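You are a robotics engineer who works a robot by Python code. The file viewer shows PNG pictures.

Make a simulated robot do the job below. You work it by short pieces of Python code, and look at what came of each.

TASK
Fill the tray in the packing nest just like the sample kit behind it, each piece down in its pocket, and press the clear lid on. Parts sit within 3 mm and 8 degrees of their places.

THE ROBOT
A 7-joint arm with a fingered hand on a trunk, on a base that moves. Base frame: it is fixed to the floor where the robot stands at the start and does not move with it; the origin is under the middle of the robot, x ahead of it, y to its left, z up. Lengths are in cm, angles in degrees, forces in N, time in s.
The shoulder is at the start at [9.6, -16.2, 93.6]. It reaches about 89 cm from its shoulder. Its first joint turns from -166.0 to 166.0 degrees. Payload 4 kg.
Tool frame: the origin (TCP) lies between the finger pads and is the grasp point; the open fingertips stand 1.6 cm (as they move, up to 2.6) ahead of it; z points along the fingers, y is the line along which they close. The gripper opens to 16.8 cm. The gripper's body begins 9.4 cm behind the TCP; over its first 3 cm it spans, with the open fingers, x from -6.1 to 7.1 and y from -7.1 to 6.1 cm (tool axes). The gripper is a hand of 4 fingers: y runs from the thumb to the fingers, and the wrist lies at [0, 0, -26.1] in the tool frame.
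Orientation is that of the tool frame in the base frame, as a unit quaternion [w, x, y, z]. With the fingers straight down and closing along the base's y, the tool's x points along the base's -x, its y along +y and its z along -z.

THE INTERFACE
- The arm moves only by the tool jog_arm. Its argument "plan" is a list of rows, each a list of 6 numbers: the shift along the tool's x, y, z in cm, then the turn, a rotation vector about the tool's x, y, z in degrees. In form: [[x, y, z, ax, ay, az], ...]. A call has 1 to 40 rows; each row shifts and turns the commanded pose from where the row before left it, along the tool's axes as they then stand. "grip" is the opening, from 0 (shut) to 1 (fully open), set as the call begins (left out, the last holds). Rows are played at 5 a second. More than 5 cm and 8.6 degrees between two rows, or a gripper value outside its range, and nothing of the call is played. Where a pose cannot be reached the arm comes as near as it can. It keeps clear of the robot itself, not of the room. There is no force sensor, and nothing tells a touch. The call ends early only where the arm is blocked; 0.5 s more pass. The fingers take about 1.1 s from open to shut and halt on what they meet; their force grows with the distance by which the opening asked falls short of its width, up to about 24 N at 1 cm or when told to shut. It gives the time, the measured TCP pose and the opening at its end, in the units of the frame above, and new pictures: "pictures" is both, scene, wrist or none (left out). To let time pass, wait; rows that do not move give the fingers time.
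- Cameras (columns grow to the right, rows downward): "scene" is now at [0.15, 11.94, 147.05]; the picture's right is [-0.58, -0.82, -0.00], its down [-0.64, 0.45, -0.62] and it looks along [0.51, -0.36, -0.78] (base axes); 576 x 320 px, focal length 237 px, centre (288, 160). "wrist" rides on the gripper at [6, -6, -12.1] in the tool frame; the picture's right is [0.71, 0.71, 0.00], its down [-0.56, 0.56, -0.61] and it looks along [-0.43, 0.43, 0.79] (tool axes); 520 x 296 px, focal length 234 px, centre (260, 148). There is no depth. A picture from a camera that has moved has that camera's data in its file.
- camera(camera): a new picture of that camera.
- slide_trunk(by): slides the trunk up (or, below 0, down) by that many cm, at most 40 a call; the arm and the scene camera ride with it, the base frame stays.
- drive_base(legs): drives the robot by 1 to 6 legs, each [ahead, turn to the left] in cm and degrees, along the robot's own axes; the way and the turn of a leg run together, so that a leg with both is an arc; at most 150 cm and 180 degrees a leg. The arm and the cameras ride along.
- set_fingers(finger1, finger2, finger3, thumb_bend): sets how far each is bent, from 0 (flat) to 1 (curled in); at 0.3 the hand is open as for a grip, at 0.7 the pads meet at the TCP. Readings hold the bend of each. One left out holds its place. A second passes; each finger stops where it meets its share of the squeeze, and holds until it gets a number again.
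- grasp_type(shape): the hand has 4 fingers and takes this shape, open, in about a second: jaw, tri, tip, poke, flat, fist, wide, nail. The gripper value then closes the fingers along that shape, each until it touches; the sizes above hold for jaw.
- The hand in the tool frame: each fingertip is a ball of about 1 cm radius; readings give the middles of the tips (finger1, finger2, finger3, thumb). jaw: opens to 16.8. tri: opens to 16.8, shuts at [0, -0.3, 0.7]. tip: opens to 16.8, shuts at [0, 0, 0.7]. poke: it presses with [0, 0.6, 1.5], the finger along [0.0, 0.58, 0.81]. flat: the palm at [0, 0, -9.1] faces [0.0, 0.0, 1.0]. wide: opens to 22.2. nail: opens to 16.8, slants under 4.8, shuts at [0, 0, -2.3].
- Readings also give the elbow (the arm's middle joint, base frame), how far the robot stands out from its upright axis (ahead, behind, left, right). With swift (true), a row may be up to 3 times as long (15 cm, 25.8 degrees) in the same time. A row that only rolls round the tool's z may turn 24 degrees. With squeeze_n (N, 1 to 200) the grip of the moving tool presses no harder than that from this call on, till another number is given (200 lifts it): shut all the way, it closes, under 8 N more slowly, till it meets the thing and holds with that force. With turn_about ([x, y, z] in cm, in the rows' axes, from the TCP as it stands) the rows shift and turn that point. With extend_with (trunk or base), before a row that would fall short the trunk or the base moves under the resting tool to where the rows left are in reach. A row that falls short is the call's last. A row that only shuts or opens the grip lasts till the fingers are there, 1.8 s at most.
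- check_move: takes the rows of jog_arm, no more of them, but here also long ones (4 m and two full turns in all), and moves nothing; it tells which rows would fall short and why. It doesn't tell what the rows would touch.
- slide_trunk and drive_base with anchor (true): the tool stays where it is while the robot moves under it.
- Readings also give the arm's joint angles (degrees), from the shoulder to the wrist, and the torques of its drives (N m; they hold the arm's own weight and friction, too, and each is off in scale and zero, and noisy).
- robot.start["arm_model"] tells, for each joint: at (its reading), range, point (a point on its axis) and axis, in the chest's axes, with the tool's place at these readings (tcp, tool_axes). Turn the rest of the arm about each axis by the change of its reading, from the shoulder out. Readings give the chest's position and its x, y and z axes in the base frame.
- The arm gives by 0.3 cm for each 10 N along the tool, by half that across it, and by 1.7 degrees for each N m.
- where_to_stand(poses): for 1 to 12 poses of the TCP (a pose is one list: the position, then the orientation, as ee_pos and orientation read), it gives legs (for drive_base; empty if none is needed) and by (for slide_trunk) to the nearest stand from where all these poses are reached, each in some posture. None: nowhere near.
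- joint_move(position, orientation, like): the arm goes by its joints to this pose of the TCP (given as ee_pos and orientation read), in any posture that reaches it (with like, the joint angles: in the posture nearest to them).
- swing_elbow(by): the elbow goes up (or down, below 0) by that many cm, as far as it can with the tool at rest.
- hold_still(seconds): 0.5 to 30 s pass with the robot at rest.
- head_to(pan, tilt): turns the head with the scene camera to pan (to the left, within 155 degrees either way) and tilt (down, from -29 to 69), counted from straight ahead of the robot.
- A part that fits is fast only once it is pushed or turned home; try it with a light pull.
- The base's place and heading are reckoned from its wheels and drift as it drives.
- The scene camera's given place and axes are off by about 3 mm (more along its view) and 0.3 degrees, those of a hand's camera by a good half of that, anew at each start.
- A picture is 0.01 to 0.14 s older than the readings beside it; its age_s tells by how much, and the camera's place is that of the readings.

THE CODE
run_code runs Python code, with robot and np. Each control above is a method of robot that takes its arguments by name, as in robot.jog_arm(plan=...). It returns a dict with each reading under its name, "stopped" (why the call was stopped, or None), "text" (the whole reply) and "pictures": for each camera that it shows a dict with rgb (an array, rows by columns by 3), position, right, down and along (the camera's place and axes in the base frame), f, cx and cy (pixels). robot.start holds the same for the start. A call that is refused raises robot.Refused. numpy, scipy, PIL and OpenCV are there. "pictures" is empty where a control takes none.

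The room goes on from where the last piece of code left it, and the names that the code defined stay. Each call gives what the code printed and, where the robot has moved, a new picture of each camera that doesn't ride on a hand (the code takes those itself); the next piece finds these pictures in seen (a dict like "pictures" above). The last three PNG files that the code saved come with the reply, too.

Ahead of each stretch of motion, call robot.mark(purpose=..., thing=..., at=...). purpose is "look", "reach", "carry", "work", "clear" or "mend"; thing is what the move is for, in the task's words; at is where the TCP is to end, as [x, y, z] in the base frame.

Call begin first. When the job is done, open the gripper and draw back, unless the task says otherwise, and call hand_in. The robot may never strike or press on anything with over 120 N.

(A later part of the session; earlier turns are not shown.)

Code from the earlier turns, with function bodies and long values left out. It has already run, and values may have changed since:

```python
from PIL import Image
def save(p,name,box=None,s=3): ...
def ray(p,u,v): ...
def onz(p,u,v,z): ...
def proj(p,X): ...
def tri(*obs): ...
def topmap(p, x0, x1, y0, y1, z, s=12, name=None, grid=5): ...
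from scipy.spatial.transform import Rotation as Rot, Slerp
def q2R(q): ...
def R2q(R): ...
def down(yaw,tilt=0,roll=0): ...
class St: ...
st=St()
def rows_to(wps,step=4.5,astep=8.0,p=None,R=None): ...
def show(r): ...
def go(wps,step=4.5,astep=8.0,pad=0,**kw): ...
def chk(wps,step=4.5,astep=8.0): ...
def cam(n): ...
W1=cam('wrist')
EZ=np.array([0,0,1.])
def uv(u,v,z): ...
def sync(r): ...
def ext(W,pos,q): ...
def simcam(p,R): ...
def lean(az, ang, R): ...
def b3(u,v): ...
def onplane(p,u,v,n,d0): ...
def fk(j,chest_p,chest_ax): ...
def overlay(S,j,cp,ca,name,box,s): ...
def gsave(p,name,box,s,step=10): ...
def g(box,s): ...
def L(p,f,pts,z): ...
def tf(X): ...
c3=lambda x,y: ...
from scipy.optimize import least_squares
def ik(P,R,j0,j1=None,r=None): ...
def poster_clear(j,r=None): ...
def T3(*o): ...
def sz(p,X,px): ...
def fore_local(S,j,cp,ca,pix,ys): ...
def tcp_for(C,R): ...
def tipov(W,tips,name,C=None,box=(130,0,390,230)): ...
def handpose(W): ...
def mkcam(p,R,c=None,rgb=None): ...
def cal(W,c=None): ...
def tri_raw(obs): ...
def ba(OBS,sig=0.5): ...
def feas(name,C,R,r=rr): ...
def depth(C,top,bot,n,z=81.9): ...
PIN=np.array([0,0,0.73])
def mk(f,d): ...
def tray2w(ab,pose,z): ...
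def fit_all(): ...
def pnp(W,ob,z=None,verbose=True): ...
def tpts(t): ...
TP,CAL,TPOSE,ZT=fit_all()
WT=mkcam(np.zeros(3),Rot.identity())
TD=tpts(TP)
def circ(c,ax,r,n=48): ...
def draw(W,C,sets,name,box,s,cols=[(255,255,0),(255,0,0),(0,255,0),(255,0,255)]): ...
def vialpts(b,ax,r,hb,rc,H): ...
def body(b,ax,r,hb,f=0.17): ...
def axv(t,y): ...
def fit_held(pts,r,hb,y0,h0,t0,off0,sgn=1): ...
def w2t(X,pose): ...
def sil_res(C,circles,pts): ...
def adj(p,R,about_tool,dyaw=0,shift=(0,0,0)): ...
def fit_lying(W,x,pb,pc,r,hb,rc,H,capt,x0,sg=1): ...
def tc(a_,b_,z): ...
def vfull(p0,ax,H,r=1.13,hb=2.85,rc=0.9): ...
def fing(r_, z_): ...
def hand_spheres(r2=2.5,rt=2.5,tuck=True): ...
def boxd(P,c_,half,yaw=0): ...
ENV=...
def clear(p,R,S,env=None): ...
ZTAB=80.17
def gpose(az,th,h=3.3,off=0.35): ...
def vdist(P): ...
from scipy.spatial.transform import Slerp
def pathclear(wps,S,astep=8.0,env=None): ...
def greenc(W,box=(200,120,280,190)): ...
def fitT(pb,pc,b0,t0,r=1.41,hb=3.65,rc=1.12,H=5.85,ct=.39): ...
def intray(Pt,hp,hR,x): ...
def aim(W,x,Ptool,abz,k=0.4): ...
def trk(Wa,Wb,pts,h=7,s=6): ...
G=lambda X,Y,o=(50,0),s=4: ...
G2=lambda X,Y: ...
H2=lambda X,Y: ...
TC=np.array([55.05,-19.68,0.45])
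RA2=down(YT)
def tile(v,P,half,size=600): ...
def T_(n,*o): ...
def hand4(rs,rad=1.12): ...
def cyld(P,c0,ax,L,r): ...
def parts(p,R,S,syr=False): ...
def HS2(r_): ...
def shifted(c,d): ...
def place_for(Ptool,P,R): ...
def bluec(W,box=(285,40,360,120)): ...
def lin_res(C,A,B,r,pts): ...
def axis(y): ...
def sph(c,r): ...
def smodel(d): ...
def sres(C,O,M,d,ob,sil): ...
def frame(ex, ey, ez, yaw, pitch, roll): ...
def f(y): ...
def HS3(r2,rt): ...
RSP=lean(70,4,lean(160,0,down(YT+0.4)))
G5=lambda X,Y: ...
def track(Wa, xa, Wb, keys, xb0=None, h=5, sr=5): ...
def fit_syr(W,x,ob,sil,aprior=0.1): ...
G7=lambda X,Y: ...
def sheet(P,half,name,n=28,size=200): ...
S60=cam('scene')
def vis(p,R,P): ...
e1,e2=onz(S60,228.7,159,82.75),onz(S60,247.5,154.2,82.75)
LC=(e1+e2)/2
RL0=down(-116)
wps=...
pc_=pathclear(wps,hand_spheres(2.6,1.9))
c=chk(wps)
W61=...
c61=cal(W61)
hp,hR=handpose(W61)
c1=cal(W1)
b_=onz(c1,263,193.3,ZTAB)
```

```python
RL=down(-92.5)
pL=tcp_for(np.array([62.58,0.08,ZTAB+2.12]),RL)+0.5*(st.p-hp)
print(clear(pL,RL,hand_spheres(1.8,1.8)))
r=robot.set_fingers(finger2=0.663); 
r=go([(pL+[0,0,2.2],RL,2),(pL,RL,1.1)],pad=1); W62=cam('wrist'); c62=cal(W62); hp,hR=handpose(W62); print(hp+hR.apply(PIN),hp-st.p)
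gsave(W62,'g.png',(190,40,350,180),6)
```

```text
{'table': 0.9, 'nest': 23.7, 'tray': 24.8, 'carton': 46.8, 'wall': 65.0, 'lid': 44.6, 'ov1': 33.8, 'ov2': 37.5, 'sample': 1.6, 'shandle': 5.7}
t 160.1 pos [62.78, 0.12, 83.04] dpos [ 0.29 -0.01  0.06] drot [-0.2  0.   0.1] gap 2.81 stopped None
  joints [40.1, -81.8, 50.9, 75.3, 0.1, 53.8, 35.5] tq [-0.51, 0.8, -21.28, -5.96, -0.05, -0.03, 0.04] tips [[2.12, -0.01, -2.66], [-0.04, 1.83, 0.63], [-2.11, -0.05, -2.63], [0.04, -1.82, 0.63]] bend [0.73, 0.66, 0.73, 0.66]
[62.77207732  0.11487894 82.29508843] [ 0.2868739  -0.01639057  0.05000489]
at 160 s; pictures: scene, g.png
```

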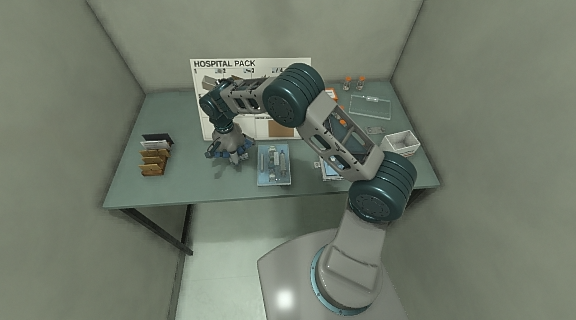

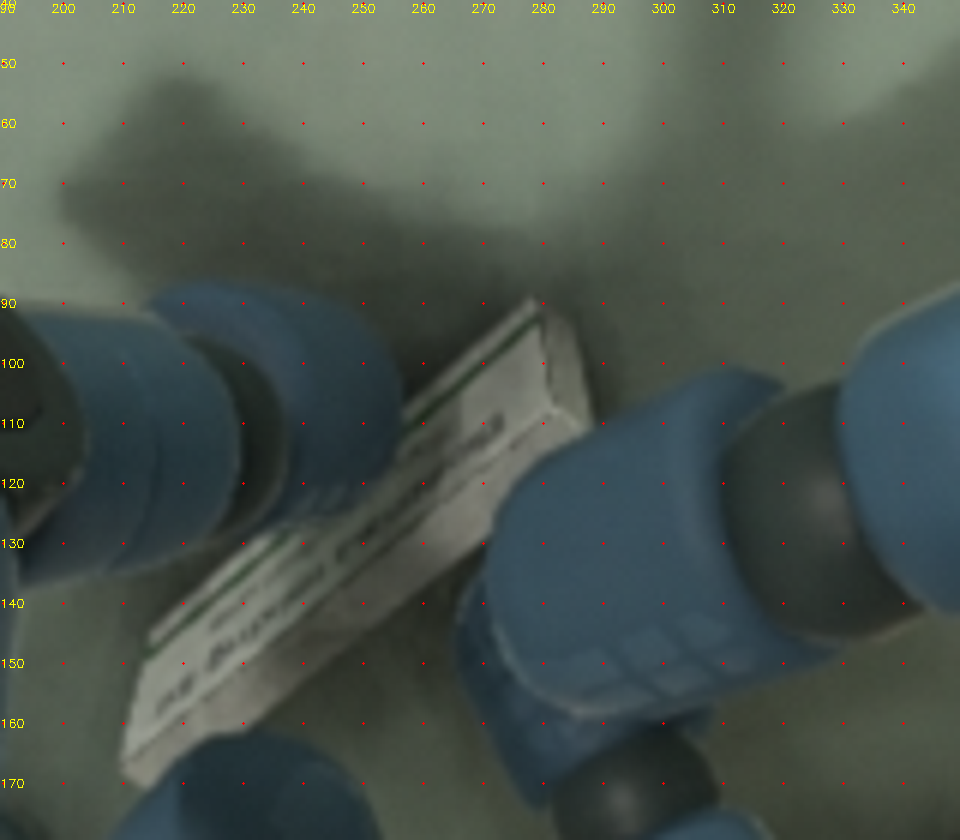

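```python
G6=lambda X,Y:G(X,Y,(190,40),6)
lf62={'nb+':G6(532,295),'nt+':G6(553,404),'nb-':G6(148,637),'nt-':G6(121,768),'fb+':G6(571,318)}
lfe62=[G6(260,728),G6(370,630),G6(470,545)]
def lmodel(d): L,T,H=d; return {'nb+':[L/2,-T/2,0],'nt+':[L/2,-T/2,H],'nb-':[-L/2,-T/2,0],'nt-':[-L/2,-T/2,H],'fb+':[L/2,T/2,0],'ft+':[L/2,T/2,H],'ft-':[-L/2,T/2,H]}
def lres(C,O,M,d,ob,edge):
    m={k:O+M@np.array(v) for k,v in lmodel(d).items()}; A,B=proj(C,m['ft+']),proj(C,m['ft-']); n=np.array([B[1]-A[1],A[0]-B[0]]); n/=np.linalg.norm(n)
    return np.r_[np.ravel([proj(C,m[k])-q for k,q in ob.items()]),[(np.array(q)-A)@n for q in edge]]/.5
lf61={'nb+':(269.8,42),'nt+':(272.3,50.2),'ft+':(280.8,52.2),'fb+':(278,44)}
def f(y):
    O=np.array([y[3],y[4],ZTAB]); M=frame([0,1,0],[1,0,0],[0,0,1],y[5],0,0)
    return np.r_[lres(c61,O,M,y[:3],lf61,[(257.2,105.5),(268.3,80)]),lres(shifted(c62,y[6:9]),O,M,y[:3],lf62,lfe62),y[6:9]/.12]
s=least_squares(f,[6.9,.65,2.55,62.5,-1,2.5,0,0,0],loss='soft_l1'); print(s.x.round(2),s.fun.round(1)); LD=s.x[:3].copy()
Ol=hR.inv().apply(np.array([s.x[3],s.x[4],ZTAB])-hp-s.x[6:9]); Ml=hR.inv().as_matrix()@frame([0,1,0],[1,0,0],[0,0,1],s.x[5],0,0); print(Ol,Ml.round(3))
```

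```text
[ 6.90e+00  6.50e-01  2.61e+00  6.25e+01 -1.02e+00  2.40e+00  1.00e-02
  7.00e-02 -3.00e-02] [ 2.1 -1.9 -0.5 -0.3 -1.8  2.2 -0.2  0.1 -0.6 -0.3  0.9 -0.7 -0.8 -0.1
  1.8 -0.  -0.4  0.6  0.6  4.2  2.6  0.6 -0.3  0.1  0.6 -0.3]
[-1.21570109 -0.22977107  2.82723525] [[ 1.     0.002 -0.002]
 [-0.002  1.    -0.001]
 [-0.002 -0.001 -1.   ]]
at 160 s; pictures: none, as the robot has not moved
```

```python
r=robot.set_fingers(finger2=0.73,thumb_bend=0.686); show(r)
r=robot.jog_arm(plan=[[0]*6]*3); show(r)
W63=cam('wrist'); gsave(W63,'g.png',(190,40,350,180),6)
```

```text
t 161.2 pos [62.77, 0.12, 83.06] dpos [ 0.28 -0.01  0.08] drot [-0.2  0.  -0.1] gap 2.66 stopped None
  joints [40.1, -81.8, 50.9, 75.4, 0.1, 53.8, 35.6] tq [-0.23, 0.2, -21.19, -5.81, -0.05, 0.0, 0.0] tips [[2.12, -0.01, -2.66], [0.08, 1.12, 0.47], [-2.11, -0.05, -2.63], [-0.02, -1.42, 0.7]] bend [0.73, 0.7, 0.73, 0.68]
t 161.9 pos [62.77, 0.12, 83.06] dpos [ 0.28 -0.01  0.08] drot [-0.2  0.  -0.1] gap 2.62 stopped None
  joints [40.1, -81.8, 50.9, 75.4, 0.1, 53.8, 35.6] tq [-0.24, 0.18, -21.32, -5.74, -0.04, 0.02, -0.01] tips [[2.12, -0.01, -2.66], [0.01, 0.99, 0.69], [-2.11, -0.05, -2.63], [-0.05, -1.41, 0.6]] bend [0.73, 0.7, 0.73, 0.67]
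at 162 s; pictures: scene, g.png
```

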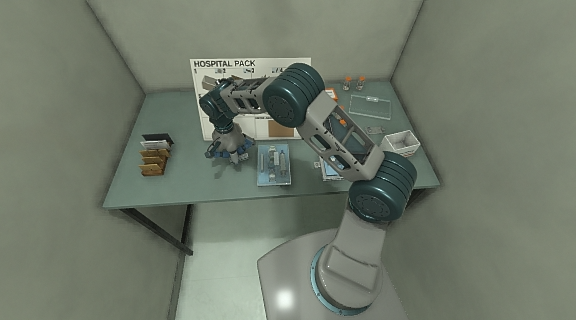

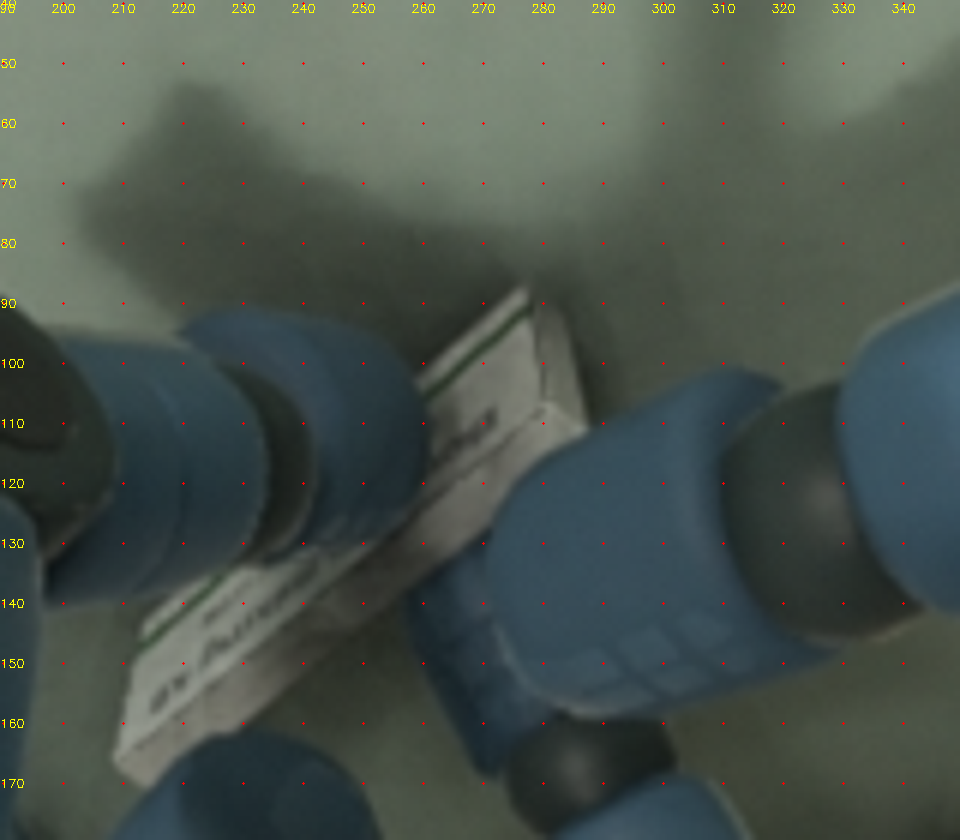

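```python
r=robot.set_fingers(finger2=0.73,thumb_bend=0.705); show(r)
W64=cam('wrist')
ts=r['fingertips'][1][1]-r['fingertips'][3][1]; print(ts)
if ts<2.3:
    robot.mark(purpose='carry',thing='leaflet',at=[float(x_) for x_ in tcp_for(tc(-4.0,1.25,1.4),RA2)])
    r=go([(st.p+[0,0,2.0],RL,1.0)]); W65=cam('wrist'); gsave(W65,'g2.png',(190,40,350,180),6)
gsave(W64,'g.png',(190,40,350,180),6)
```

```text
t 162.8 pos [62.76, 0.12, 83.09] dpos [ 0.27 -0.01  0.11] drot [-0.2  0.  -0.1] gap 2.82 stopped None
  joints [40.1, -81.8, 50.8, 75.4, 0.1, 53.9, 35.6] tq [-0.21, 0.41, -20.99, -5.75, -0.04, -0.05, 0.01] tips [[2.12, -0.01, -2.66], [-0.02, 0.79, 0.45], [-2.11, -0.05, -2.63], [0.01, -1.37, 0.79]] bend [0.73, 0.71, 0.73, 0.7]
2.16
t 163.6 pos [62.57, 0.1, 84.87] dpos [ 0.08 -0.03 -0.11] drot [-0.2  0.  -0.1] gap 2.82 stopped None
  joints [39.4, -81.1, 48.2, 76.9, 0.1, 54.9, 35.6] tq [-0.53, 0.24, -20.8, -5.91, 0.03, 0.09, 0.0] tips [[2.12, -0.01, -2.66], [-0.02, 0.79, 0.45], [-2.11, -0.05, -2.63], [-0.09, -1.4, 0.91]] bend [0.73, 0.71, 0.73, 0.7]
at 164 s; pictures: scene, g2.png, g.png
```

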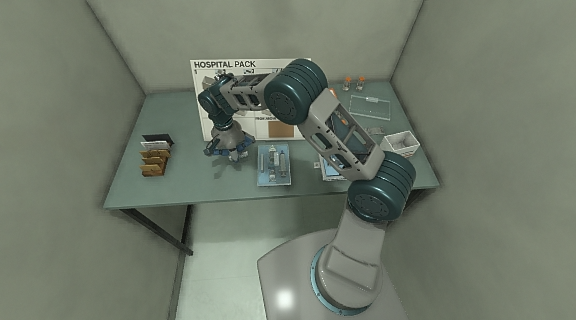

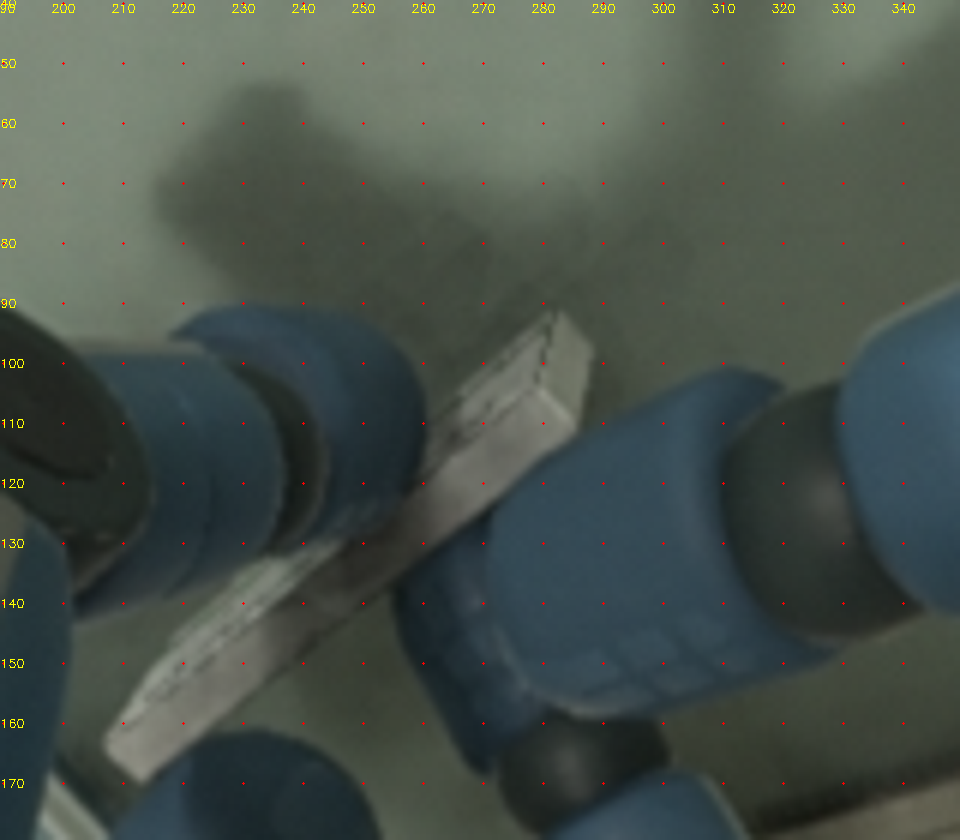

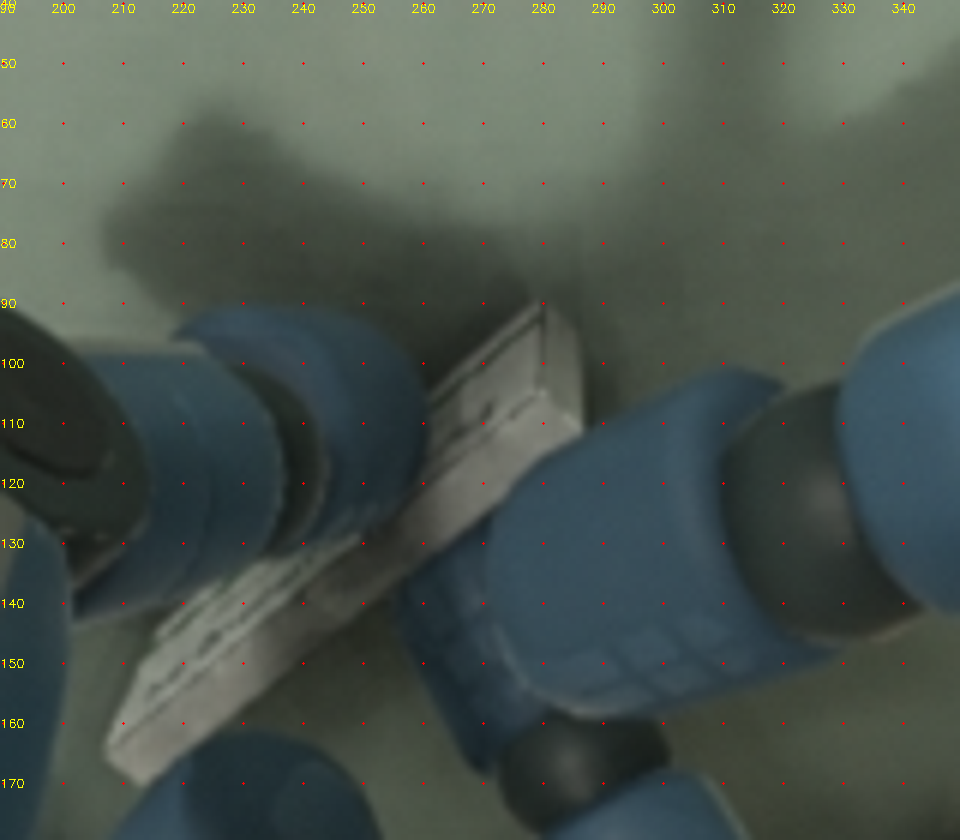

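```python
gsave(W65,'g.png',(240,80,305,140),15,5); gsave(W65,'g2.png',(198,125,268,178),15,5)
```

```text
at 164 s; pictures: g.png, g2.png
```

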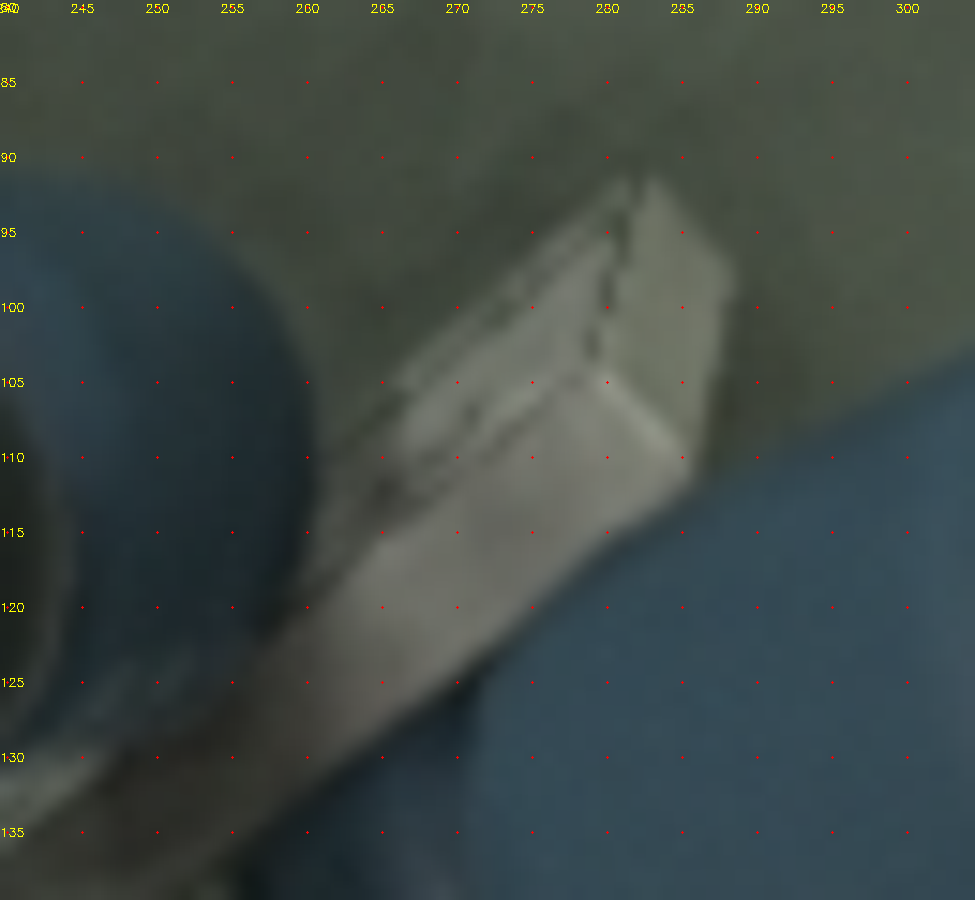

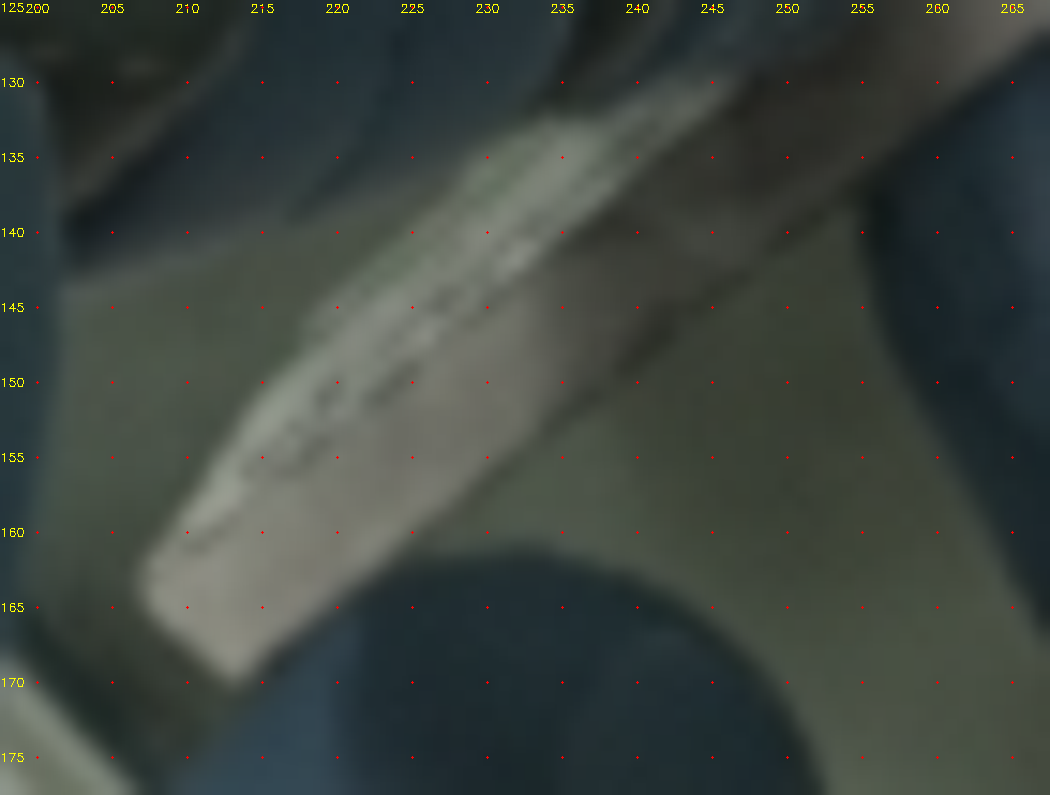

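```python
def fit_leaf(ob,edge,O0,verbose=True):
    def geo(y): return y[:3],frame([1,0,0],[0,1,0],[0,0,-1],*y[3:6])
    def f(y):
        O,M=geo(y); g_=O+M@np.array([1.2,0,2.1]); return np.r_[lres(WT,O,M,LD,ob,edge),(g_-O0)/[.1,.12,.12]]
    s=least_squares(f,[-1.2,0,2.8,0,0,0],loss='soft_l1'); print(s.x.round(2),np.sqrt(np.diag(np.linalg.inv(s.jac.T@s.jac))).round(2),s.fun.round(1)); return geo(s.x)
lf65={'nb+':(282.4,90.2),'fb+':(288.6,97.3),'nt+':(278.8,103.5),'ft+':(285.8,111.3),'nt-':(206.6,164.0),'ft-':(213.2,170.7),'nb-':(218,145.3)}
Ol,Ml=fit_leaf(lf65,[(270,124.3),(255,135.8),(230,156)],[0,-.42,.73])
def HS4(t2,tt,rad=1.05):
    S=[]
    for dirv,(r_,z_) in zip(([1,0],[0,1],[-1,0],[0,-1]),((2.12,-2.65),t2,(2.12,-2.65),tt)):
        B,K,T_=fing(r_,z_)
        for a_,b_ in ((B,K),(K,T_)):
            for t in np.linspace(0,1,25): q=a_+(b_-a_)*t; S.append([dirv[0]*q[0],dirv[1]*q[0],q[1],rad])
    return np.array(S)
ea=tray2w([1,0],TC,0)[0]-tray2w([0,0],TC,0)[0]; eb=tray2w([0,1],TC,0)[0]-tray2w([0,0],TC,0)[0]
RLP=Rot.from_matrix(np.array([eb,ea,EZ]).T@Ml.T); print('tool z in table frame',tf(RLP.apply([0,0,1])))
for dep in (0.2,0.35,0.5,0.7):
    p=place_for(Ol,tc(-4.08,0.04,-dep),RLP); print(dep,w2t(p+RLP.apply(PIN),[*TC,0]),parts(p,RLP,HS4((.79,.45),(1.4,.91))),parts(p,RLP,HS4((1.25,.7),(2.0,.7))))
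```

```text
[-1.110e+00 -1.000e-02  2.760e+00  2.200e-01  1.460e+00 -1.174e+01] [0.04 0.03 0.07 0.31 0.49 0.59] [-0.3  0.1 -0.2 -0.1 -0.3 -0.2  0.3  0.2 -0.1 -0.4  0.1 -2.  -0.   0.9
  0.2 -0.7 -0.4  0.4 -0.1 -0.5]
tool z in table frame [-0.2  -0.03 -0.98]
0.2 [[-3.66  1.2   1.75]] {'blue': 3.21, 'green': 0.48, 'adapter': 0.6, 'top': 0.81} {'blue': 3.05, 'green': 0.07, 'adapter': 0.41, 'top': 0.48}
0.35 [[-3.66  1.2   1.6 ]] {'blue': 3.16, 'green': 0.36, 'adapter': 0.54, 'top': 0.66} {'blue': 3.02, 'green': -0.05, 'adapter': 0.31, 'top': 0.33}
0.5 [[-3.66  1.2   1.45]] {'blue': 3.12, 'green': 0.23, 'adapter': 0.48, 'top': 0.51} {'blue': 2.99, 'green': -0.17, 'adapter': 0.21, 'top': 0.18}
0.7 [[-3.66  1.2   1.25]] {'blue': 3.07, 'green': 0.07, 'adapter': 0.41, 'top': 0.31} {'blue': 2.96, 'green': -0.32, 'adapter': 0.09, 'top': -0.02}
at 164 s; pictures: none, as the robot has not moved
```

```python
TC=np.array([55.0,-19.6,0.5])
RLP=lean(160,-2.5,Rot.from_matrix(np.array([eb,ea,EZ]).T@Ml.T)); print(tf(RLP.apply([0,0,1])),tf(RLP.apply(Ml[:,2])))
pLF=place_for(Ol,tc(-4.08,0.04,-0.45),RLP); print(parts(pLF,RLP,HS4((.79,.45),(1.4,.91))),parts(pLF,RLP,HS4((1.0,.7),(2.0,.7))))
sl=Slerp([0,1],Rot.concatenate([RL,RLP]))
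wps=[(st.p+[0,0,4.2],RL,2.5),(tcp_for(uv(57.5,15,90.6),sl(.15)),sl(.15),4),(tcp_for(uv(52.5,-8,90.6),sl(.8)),sl(.8),4.5),(pLF+[0,0,4.0],RLP,3.5),(pLF+[0,0,1.1],RLP,1.5)]
SL=np.array([[*(Ol+Ml@np.array([t,0,0.3])),0.45] for t in np.linspace(-3.3,3.3,10)])
pc_=pathclear(wps,np.vstack([hand_spheres(1.0,1.4),SL])); print({k:min(v) for k,v in pc_.items()})
c=chk(wps)
if 'every row' in c['text'] and min(pc_['sample'])>1 and min(pc_['shandle'])>1:
    r=go(wps,pad=1); W66=cam('wrist')
    Image.fromarray(W66['rgb']).resize((1040,592),Image.BICUBIC).save('w.png')
    gsave(W66,'g.png',(190,60,350,200),6)
```

```text
[-0.16 -0.03 -0.99] [-0.04 -0.    1.  ]
{'blue': 3.18, 'green': 0.43, 'adapter': 0.58, 'top': 0.52} {'blue': 3.09, 'green': 0.19, 'adapter': 0.47, 'top': 0.34}
{'table': 2.1, 'nest': 0.7, 'tray': 0.5, 'carton': 8.7, 'wall': 25.0, 'lid': 24.8, 'ov1': 12.8, 'ov2': 19.6, 'sample': 2.5, 'shandle': 1.9}
16 every row is in reach
fingertips at the last pose, as now bent (base frame): [[43.2, -33.0, 87.7], [42.8, -35.1, 84.6], [41.8, -36.9, 87.8], [40.7, -34.4, 84.5]]
t 167.3 pos [42.05, -34.83, 85.27] dpos [0.08 0.03 0.08] drot [-0.2  0.2 -0. ] gap 2.82 stopped None
  joints [81.9, -81.4, 26.6, 116.4, 0.0, 46.5, 10.1] tq [-0.75, -0.24, -14.56, -4.7, -0.02, 0.16, 0.04] tips [[2.12, -0.01, -2.66], [-0.02, 0.79, 0.45], [-2.11, -0.05, -2.63], [-0.09, -1.4, 0.91]] bend [0.73, 0.71, 0.73, 0.7]
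at 167 s; pictures: scene, w.png, g.png
```

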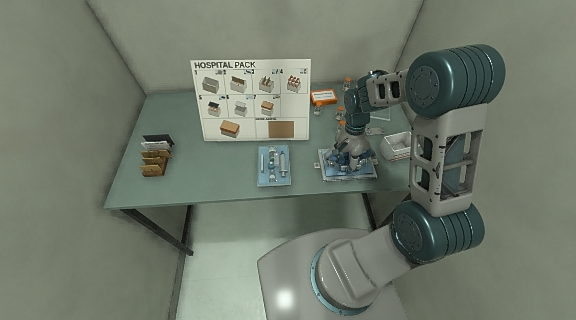

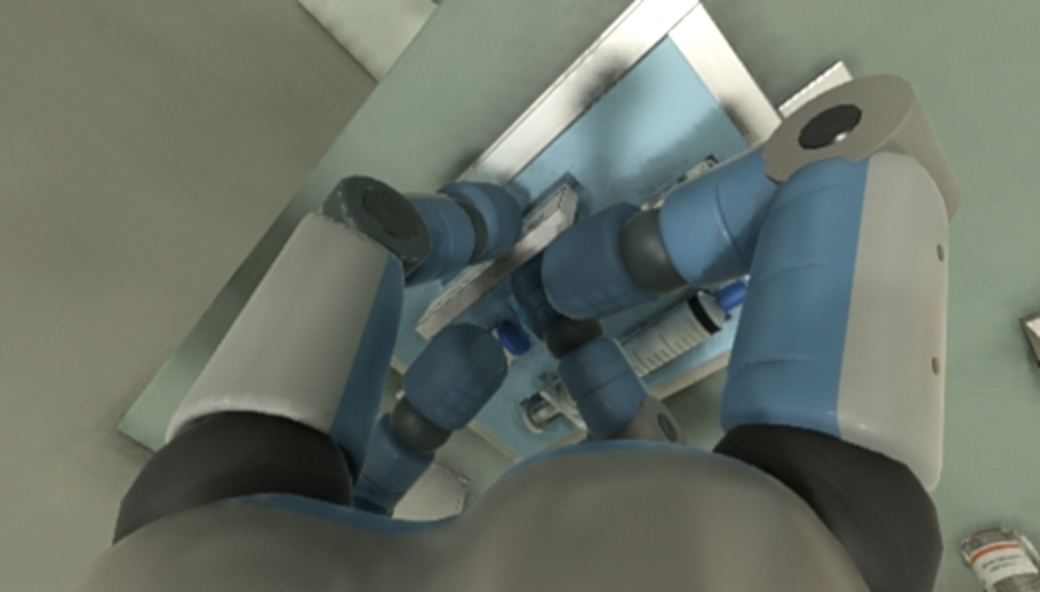

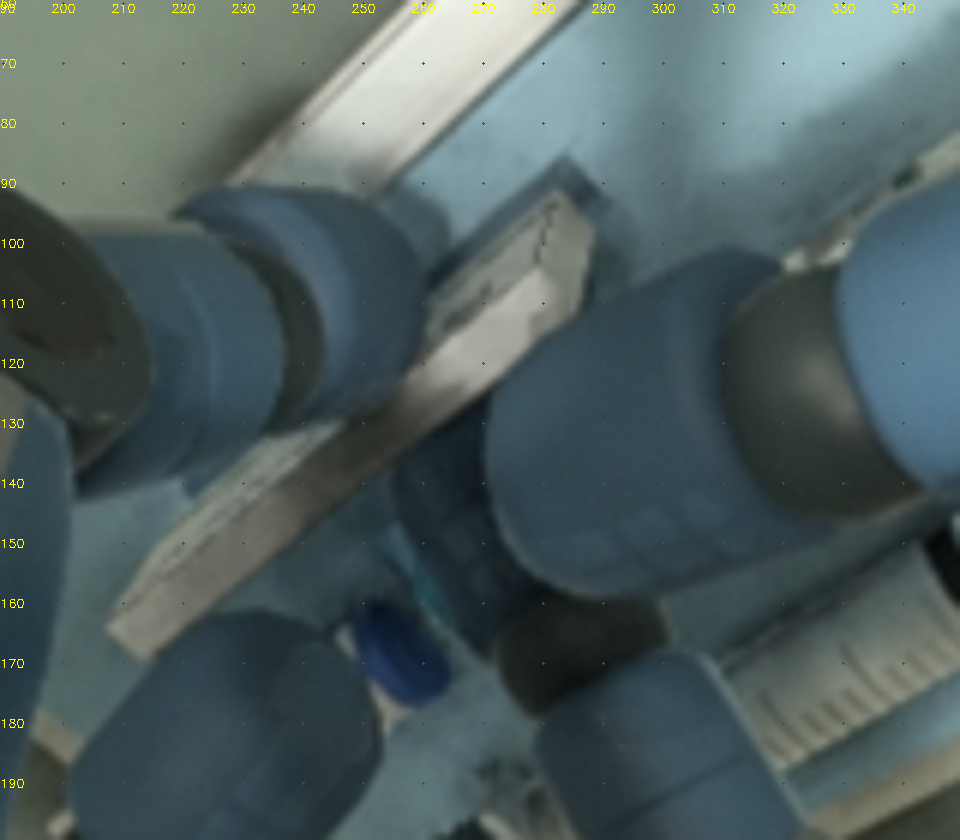

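```python
gsave(W66,'g.png',(255,70,305,120),18,5); gsave(W66,'g2.png',(198,125,268,178),15,5); gsave(W66,'g3.png',(290,0,390,100),9,10)
```

```text
at 167 s; pictures: g.png, g2.png, g3.png
```

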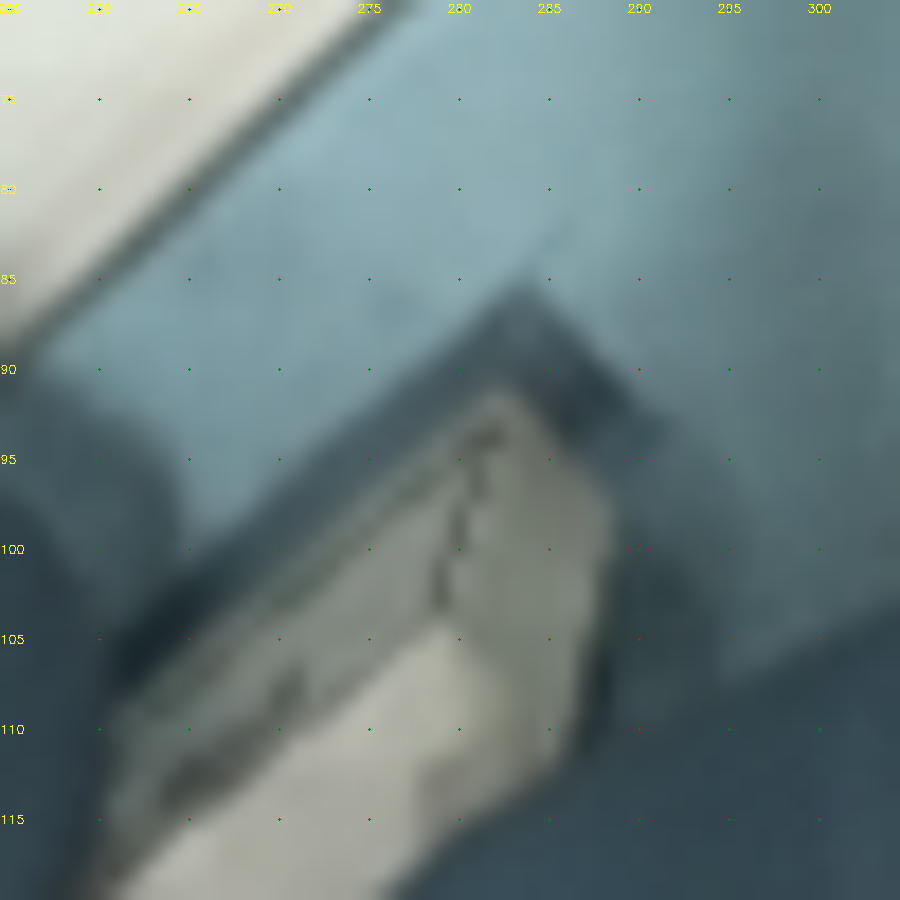

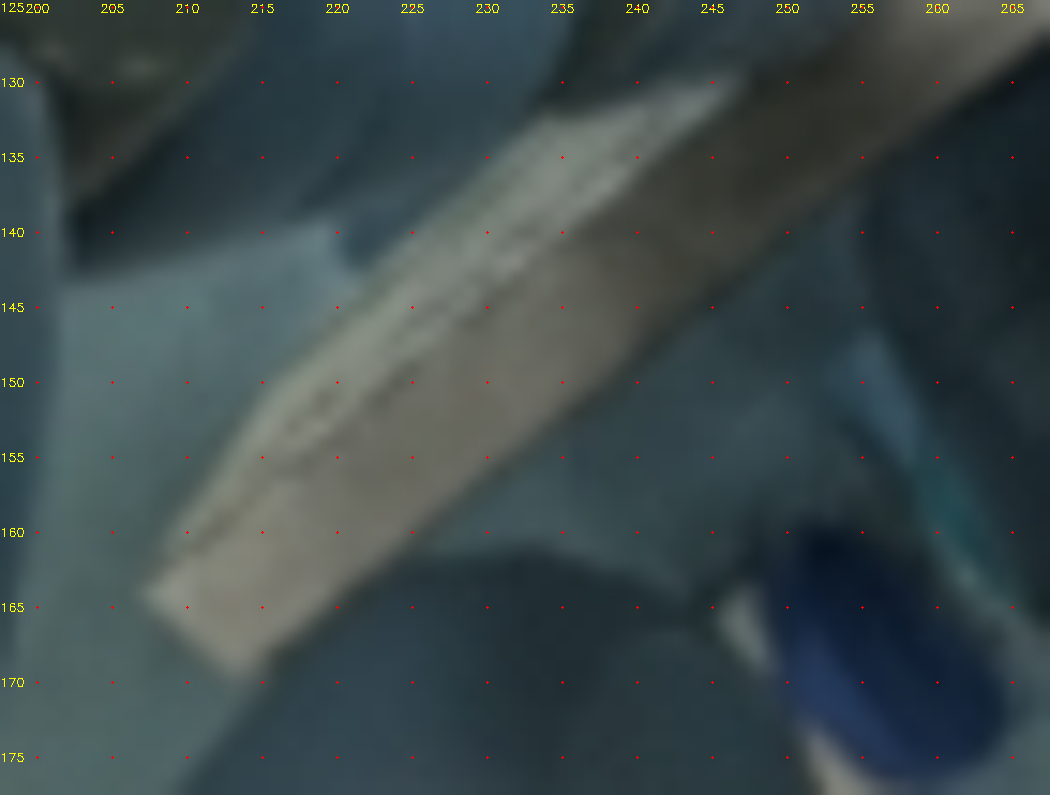

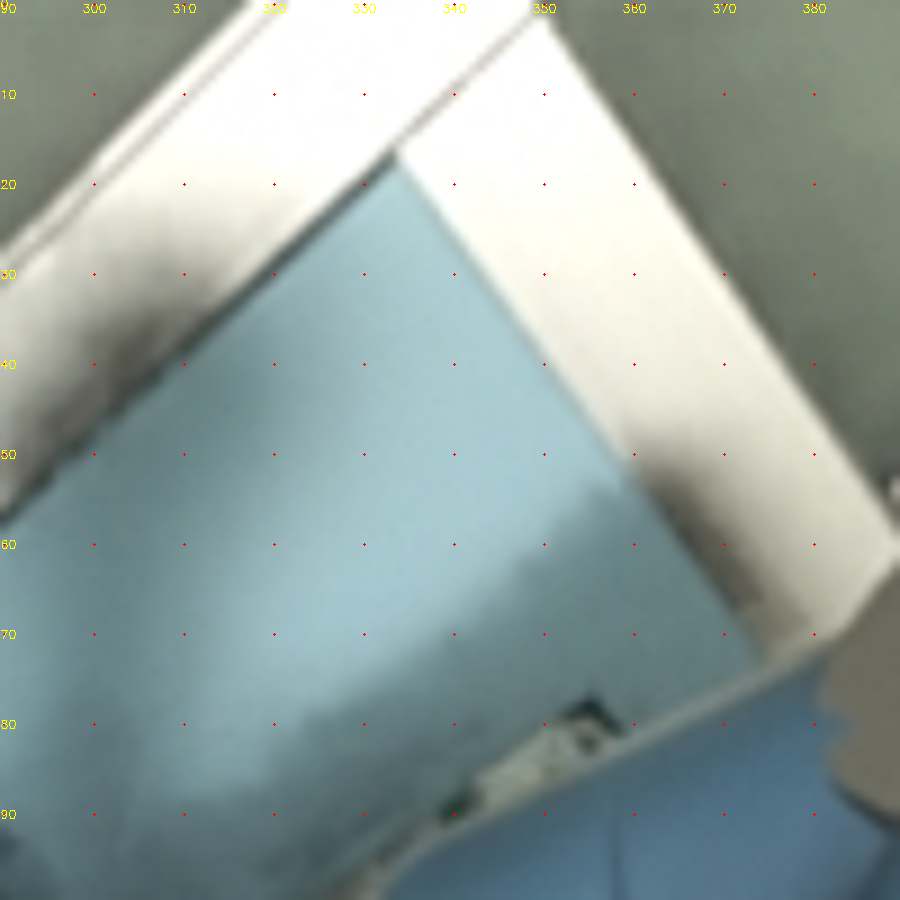

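```python
ob={'lfLN':(283.7,84.9),'lfLF':(291.7,93.3),'lfRN':(218.6,140.0),'trLN':(333.8,17.4),'gbN':(355.2,76.5),'syRN':H2(517,403)}
x=pnp(W66,ob); hp,hR=handpose(W66)
lf66={'nb+':(282.5,90.4),'fb+':(288.7,97.4),'nt+':(278.9,103.7),'ft+':(285.9,111.4),'nt-':(206.7,164.1),'ft-':(213.2,170.5)}
Ol,Ml=fit_leaf(lf66,[(255,135.8),(230,156)],[0,-.42,.73])
m=lmodel(LD); lp=[Ol+Ml@np.array(v) for v in (m['nb+'],m['fb+'],m['nb-'],[-LD[0]/2,LD[1]/2,0],[0,0,0],[0,0,2.6])]+[PIN]
print(intray(lp,hp,hR,x), tf(hp-st.p))
```

```text
pose [ 55.03 -19.6    0.23  -0.14] {'lfRN': [0.1, 0.8]}
[-1.120e+00  1.000e-02  2.750e+00  2.100e-01  1.250e+00 -1.209e+01] [0.04 0.04 0.07 0.37 0.57 0.75] [-0.3  0.2 -0.2  0.3 -0.4 -0.6  0.2  0.  -0.3 -0.2  0.1 -1.1 -0.9 -0.7
  0.3 -0.1 -0.5]
[[-4.41  3.47  0.74]
 [-3.76  3.47  0.77]
 [-4.37 -3.43  0.79]
 [-3.72 -3.43  0.82]
 [-4.07  0.02  0.78]
 [-4.19  0.04  3.37]
 [-3.76  1.2   2.74]] [ 0.02  0.02 -0.02]
at 167 s; pictures: none, as the robot has not moved
```

```python
r=go([(st.p+uv(0,0.02,-0.55),RLP)],pad=1); W67=cam('wrist')
ob67=track(W66,x,W67,ob,h=4); print({k:np.round(v,1).tolist() for k,v in ob67.items()})
x=pnp(W67,ob67); hp,hR=handpose(W67); print(intray(lp,hp,hR,x), tf(hp-st.p))
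draw(W67,cal(W67),[tray2w(np.array(list(TD.values())),x,ZT+x[3]),[hp+hR.apply(p_) for p_ in lp]],'g.png',(200,70,310,180),9)
```

```text
t 167.8 pos [42.18, -34.85, 84.75] dpos [ 0.21 -0.01  0.11] drot [-0.2  0.2 -0. ] gap 2.82 stopped None
  joints [81.7, -81.1, 27.5, 116.2, 0.0, 45.7, 10.1] tq [-0.42, 0.39, -15.37, -4.17, -0.03, 0.17, 0.0] tips [[2.12, -0.01, -2.66], [-0.02, 0.79, 0.45], [-2.11, -0.05, -2.63], [-0.09, -1.4, 0.91]] bend [0.73, 0.71, 0.73, 0.7]
{'lfLN': [281.8, 85.7], 'lfLF': [289.2, 93.4], 'trLN': [333.5, 16.0], 'gbN': [355.4, 77.2], 'syRN': [256.0, 204.5]}
pose [ 5.515e+01 -1.967e+01  1.500e-01  3.000e-02] {'lfLF': [0.7, 1.2]}
[[-4.26  3.48  0.18]
 [-3.61  3.48  0.21]
 [-4.22 -3.42  0.23]
 [-3.58 -3.42  0.26]
 [-3.92  0.03  0.22]
 [-4.04  0.05  2.82]
 [-3.61  1.21  2.18]] [ 0.29 -0.06  0.14]
at 168 s; pictures: scene, g.png
```

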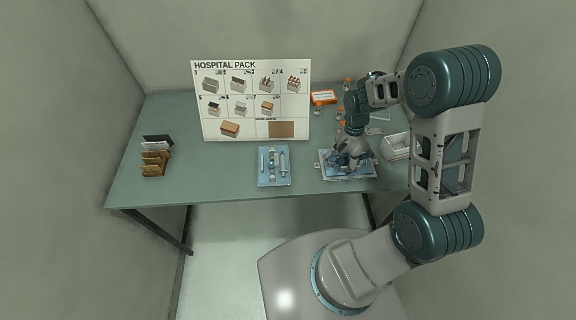

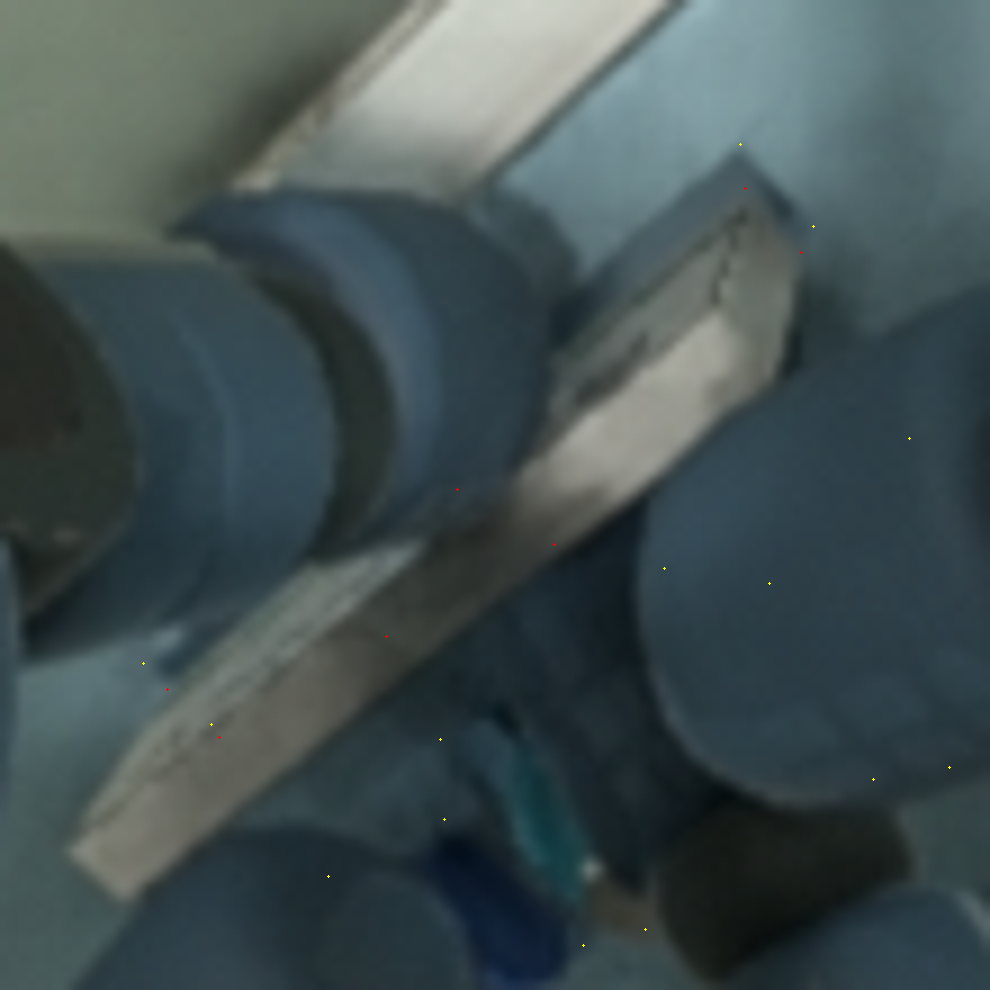

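```python
r=go([(st.p+uv(-0.15,0.0,0),RLP),(st.p+uv(-0.15,0.0,-0.05),RLP),(st.p+uv(-0.17,0.0,-0.62),RLP,0.3)],pad=1); W68=cam('wrist')
ob68=track(W67,x,W68,ob67,h=4); ob68.pop('lfLF',None); print({k:np.round(v,1).tolist() for k,v in ob68.items()})
x=pnp(W68,ob68); hp,hR=handpose(W68); print(intray(lp,hp,hR,x), tf(hp-st.p))
draw(W68,cal(W68),[tray2w(np.array(list(TD.values())),x,ZT+x[3]),[hp+hR.apply(Ol+Ml@np.array(v)) for v in m.values()]],'g.png',(200,70,310,180),9)
```

```text
t 168.9 pos [41.95, -34.9, 84.22] dpos [ 0.14 -0.11  0.2 ] drot [-0.2  0.2 -0. ] gap 2.83 stopped None
  joints [81.8, -81.1, 28.4, 116.6, 0.0, 44.4, 10.0] tq [-0.11, 0.26, -15.41, -3.95, 0.03, 0.19, -0.02] tips [[2.12, -0.01, -2.66], [-0.02, 0.79, 0.45], [-2.11, -0.05, -2.63], [-0.09, -1.4, 0.91]] bend [0.73, 0.71, 0.73, 0.7]
{'lfLN': [283.3, 90.0], 'trLN': [337.7, 17.1], 'syRN': [256.4, 210.1]}
pose [ 54.98 -19.53   0.28   0.07] {}
[[-4.38  3.39 -0.52]
 [-3.73  3.4  -0.49]
 [-4.35 -3.5  -0.48]
 [-3.7  -3.5  -0.44]
 [-4.04 -0.05 -0.48]
 [-4.18 -0.04  2.11]
 [-3.74  1.13  1.48]] [ 0.16 -0.01  0.1 ]
at 169 s; pictures: scene, g.png
```

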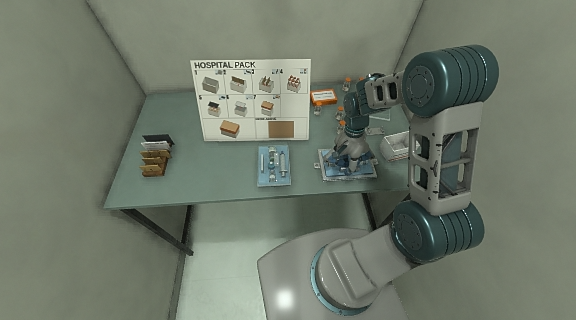

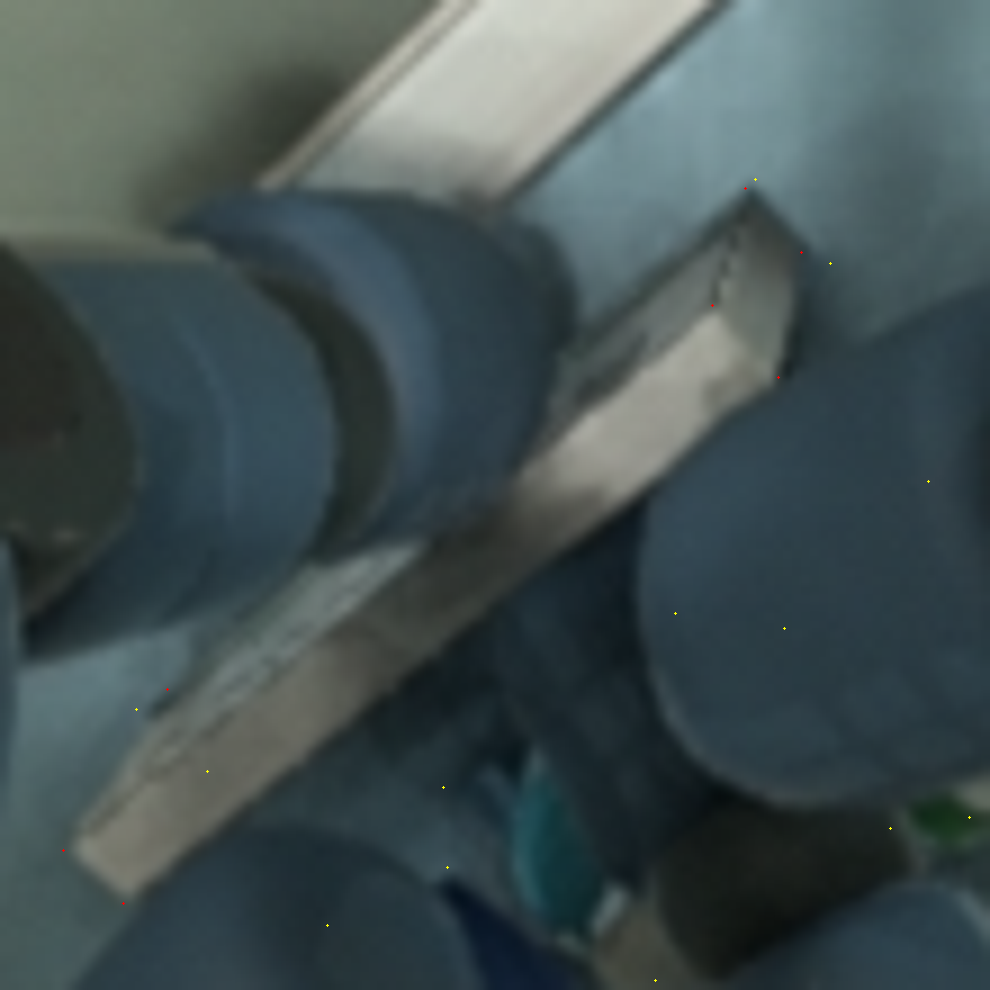

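```python
robot.mark(purpose='clear',thing='leaflet',at=[float(x_) for x_ in st.p+[0,0,4]])
r=robot.set_fingers(finger2=0.692,thumb_bend=0.655); show(r)
W69=cam('wrist')
draw(W69,cal(W68),[tray2w(np.array(list(TD.values())),x,ZT+x[3]),[tray2w([-4.08+v[1],0.0+v[0]],x,ZT+x[3]-0.85+v[2])[0] for v in m.values()]],'g.png',(200,70,310,180),9)
sheet(uv(84.2,-37,82),13,'t.png',21)
```

```text
t 170.2 pos [41.95, -34.9, 84.25] dpos [ 0.14 -0.11  0.23] drot [-0.2  0.2 -0. ] gap 2.98 stopped None
  joints [81.8, -81.1, 28.3, 116.6, 0.0, 44.4, 10.0] tq [-0.23, 0.24, -15.02, -4.17, -0.07, 0.24, -0.01] tips [[2.12, -0.01, -2.66], [-0.06, 1.08, 0.53], [-2.11, -0.05, -2.63], [0.09, -2.11, 0.75]] bend [0.73, 0.69, 0.73, 0.65]
at 170 s; pictures: scene, g.png, t.png
```

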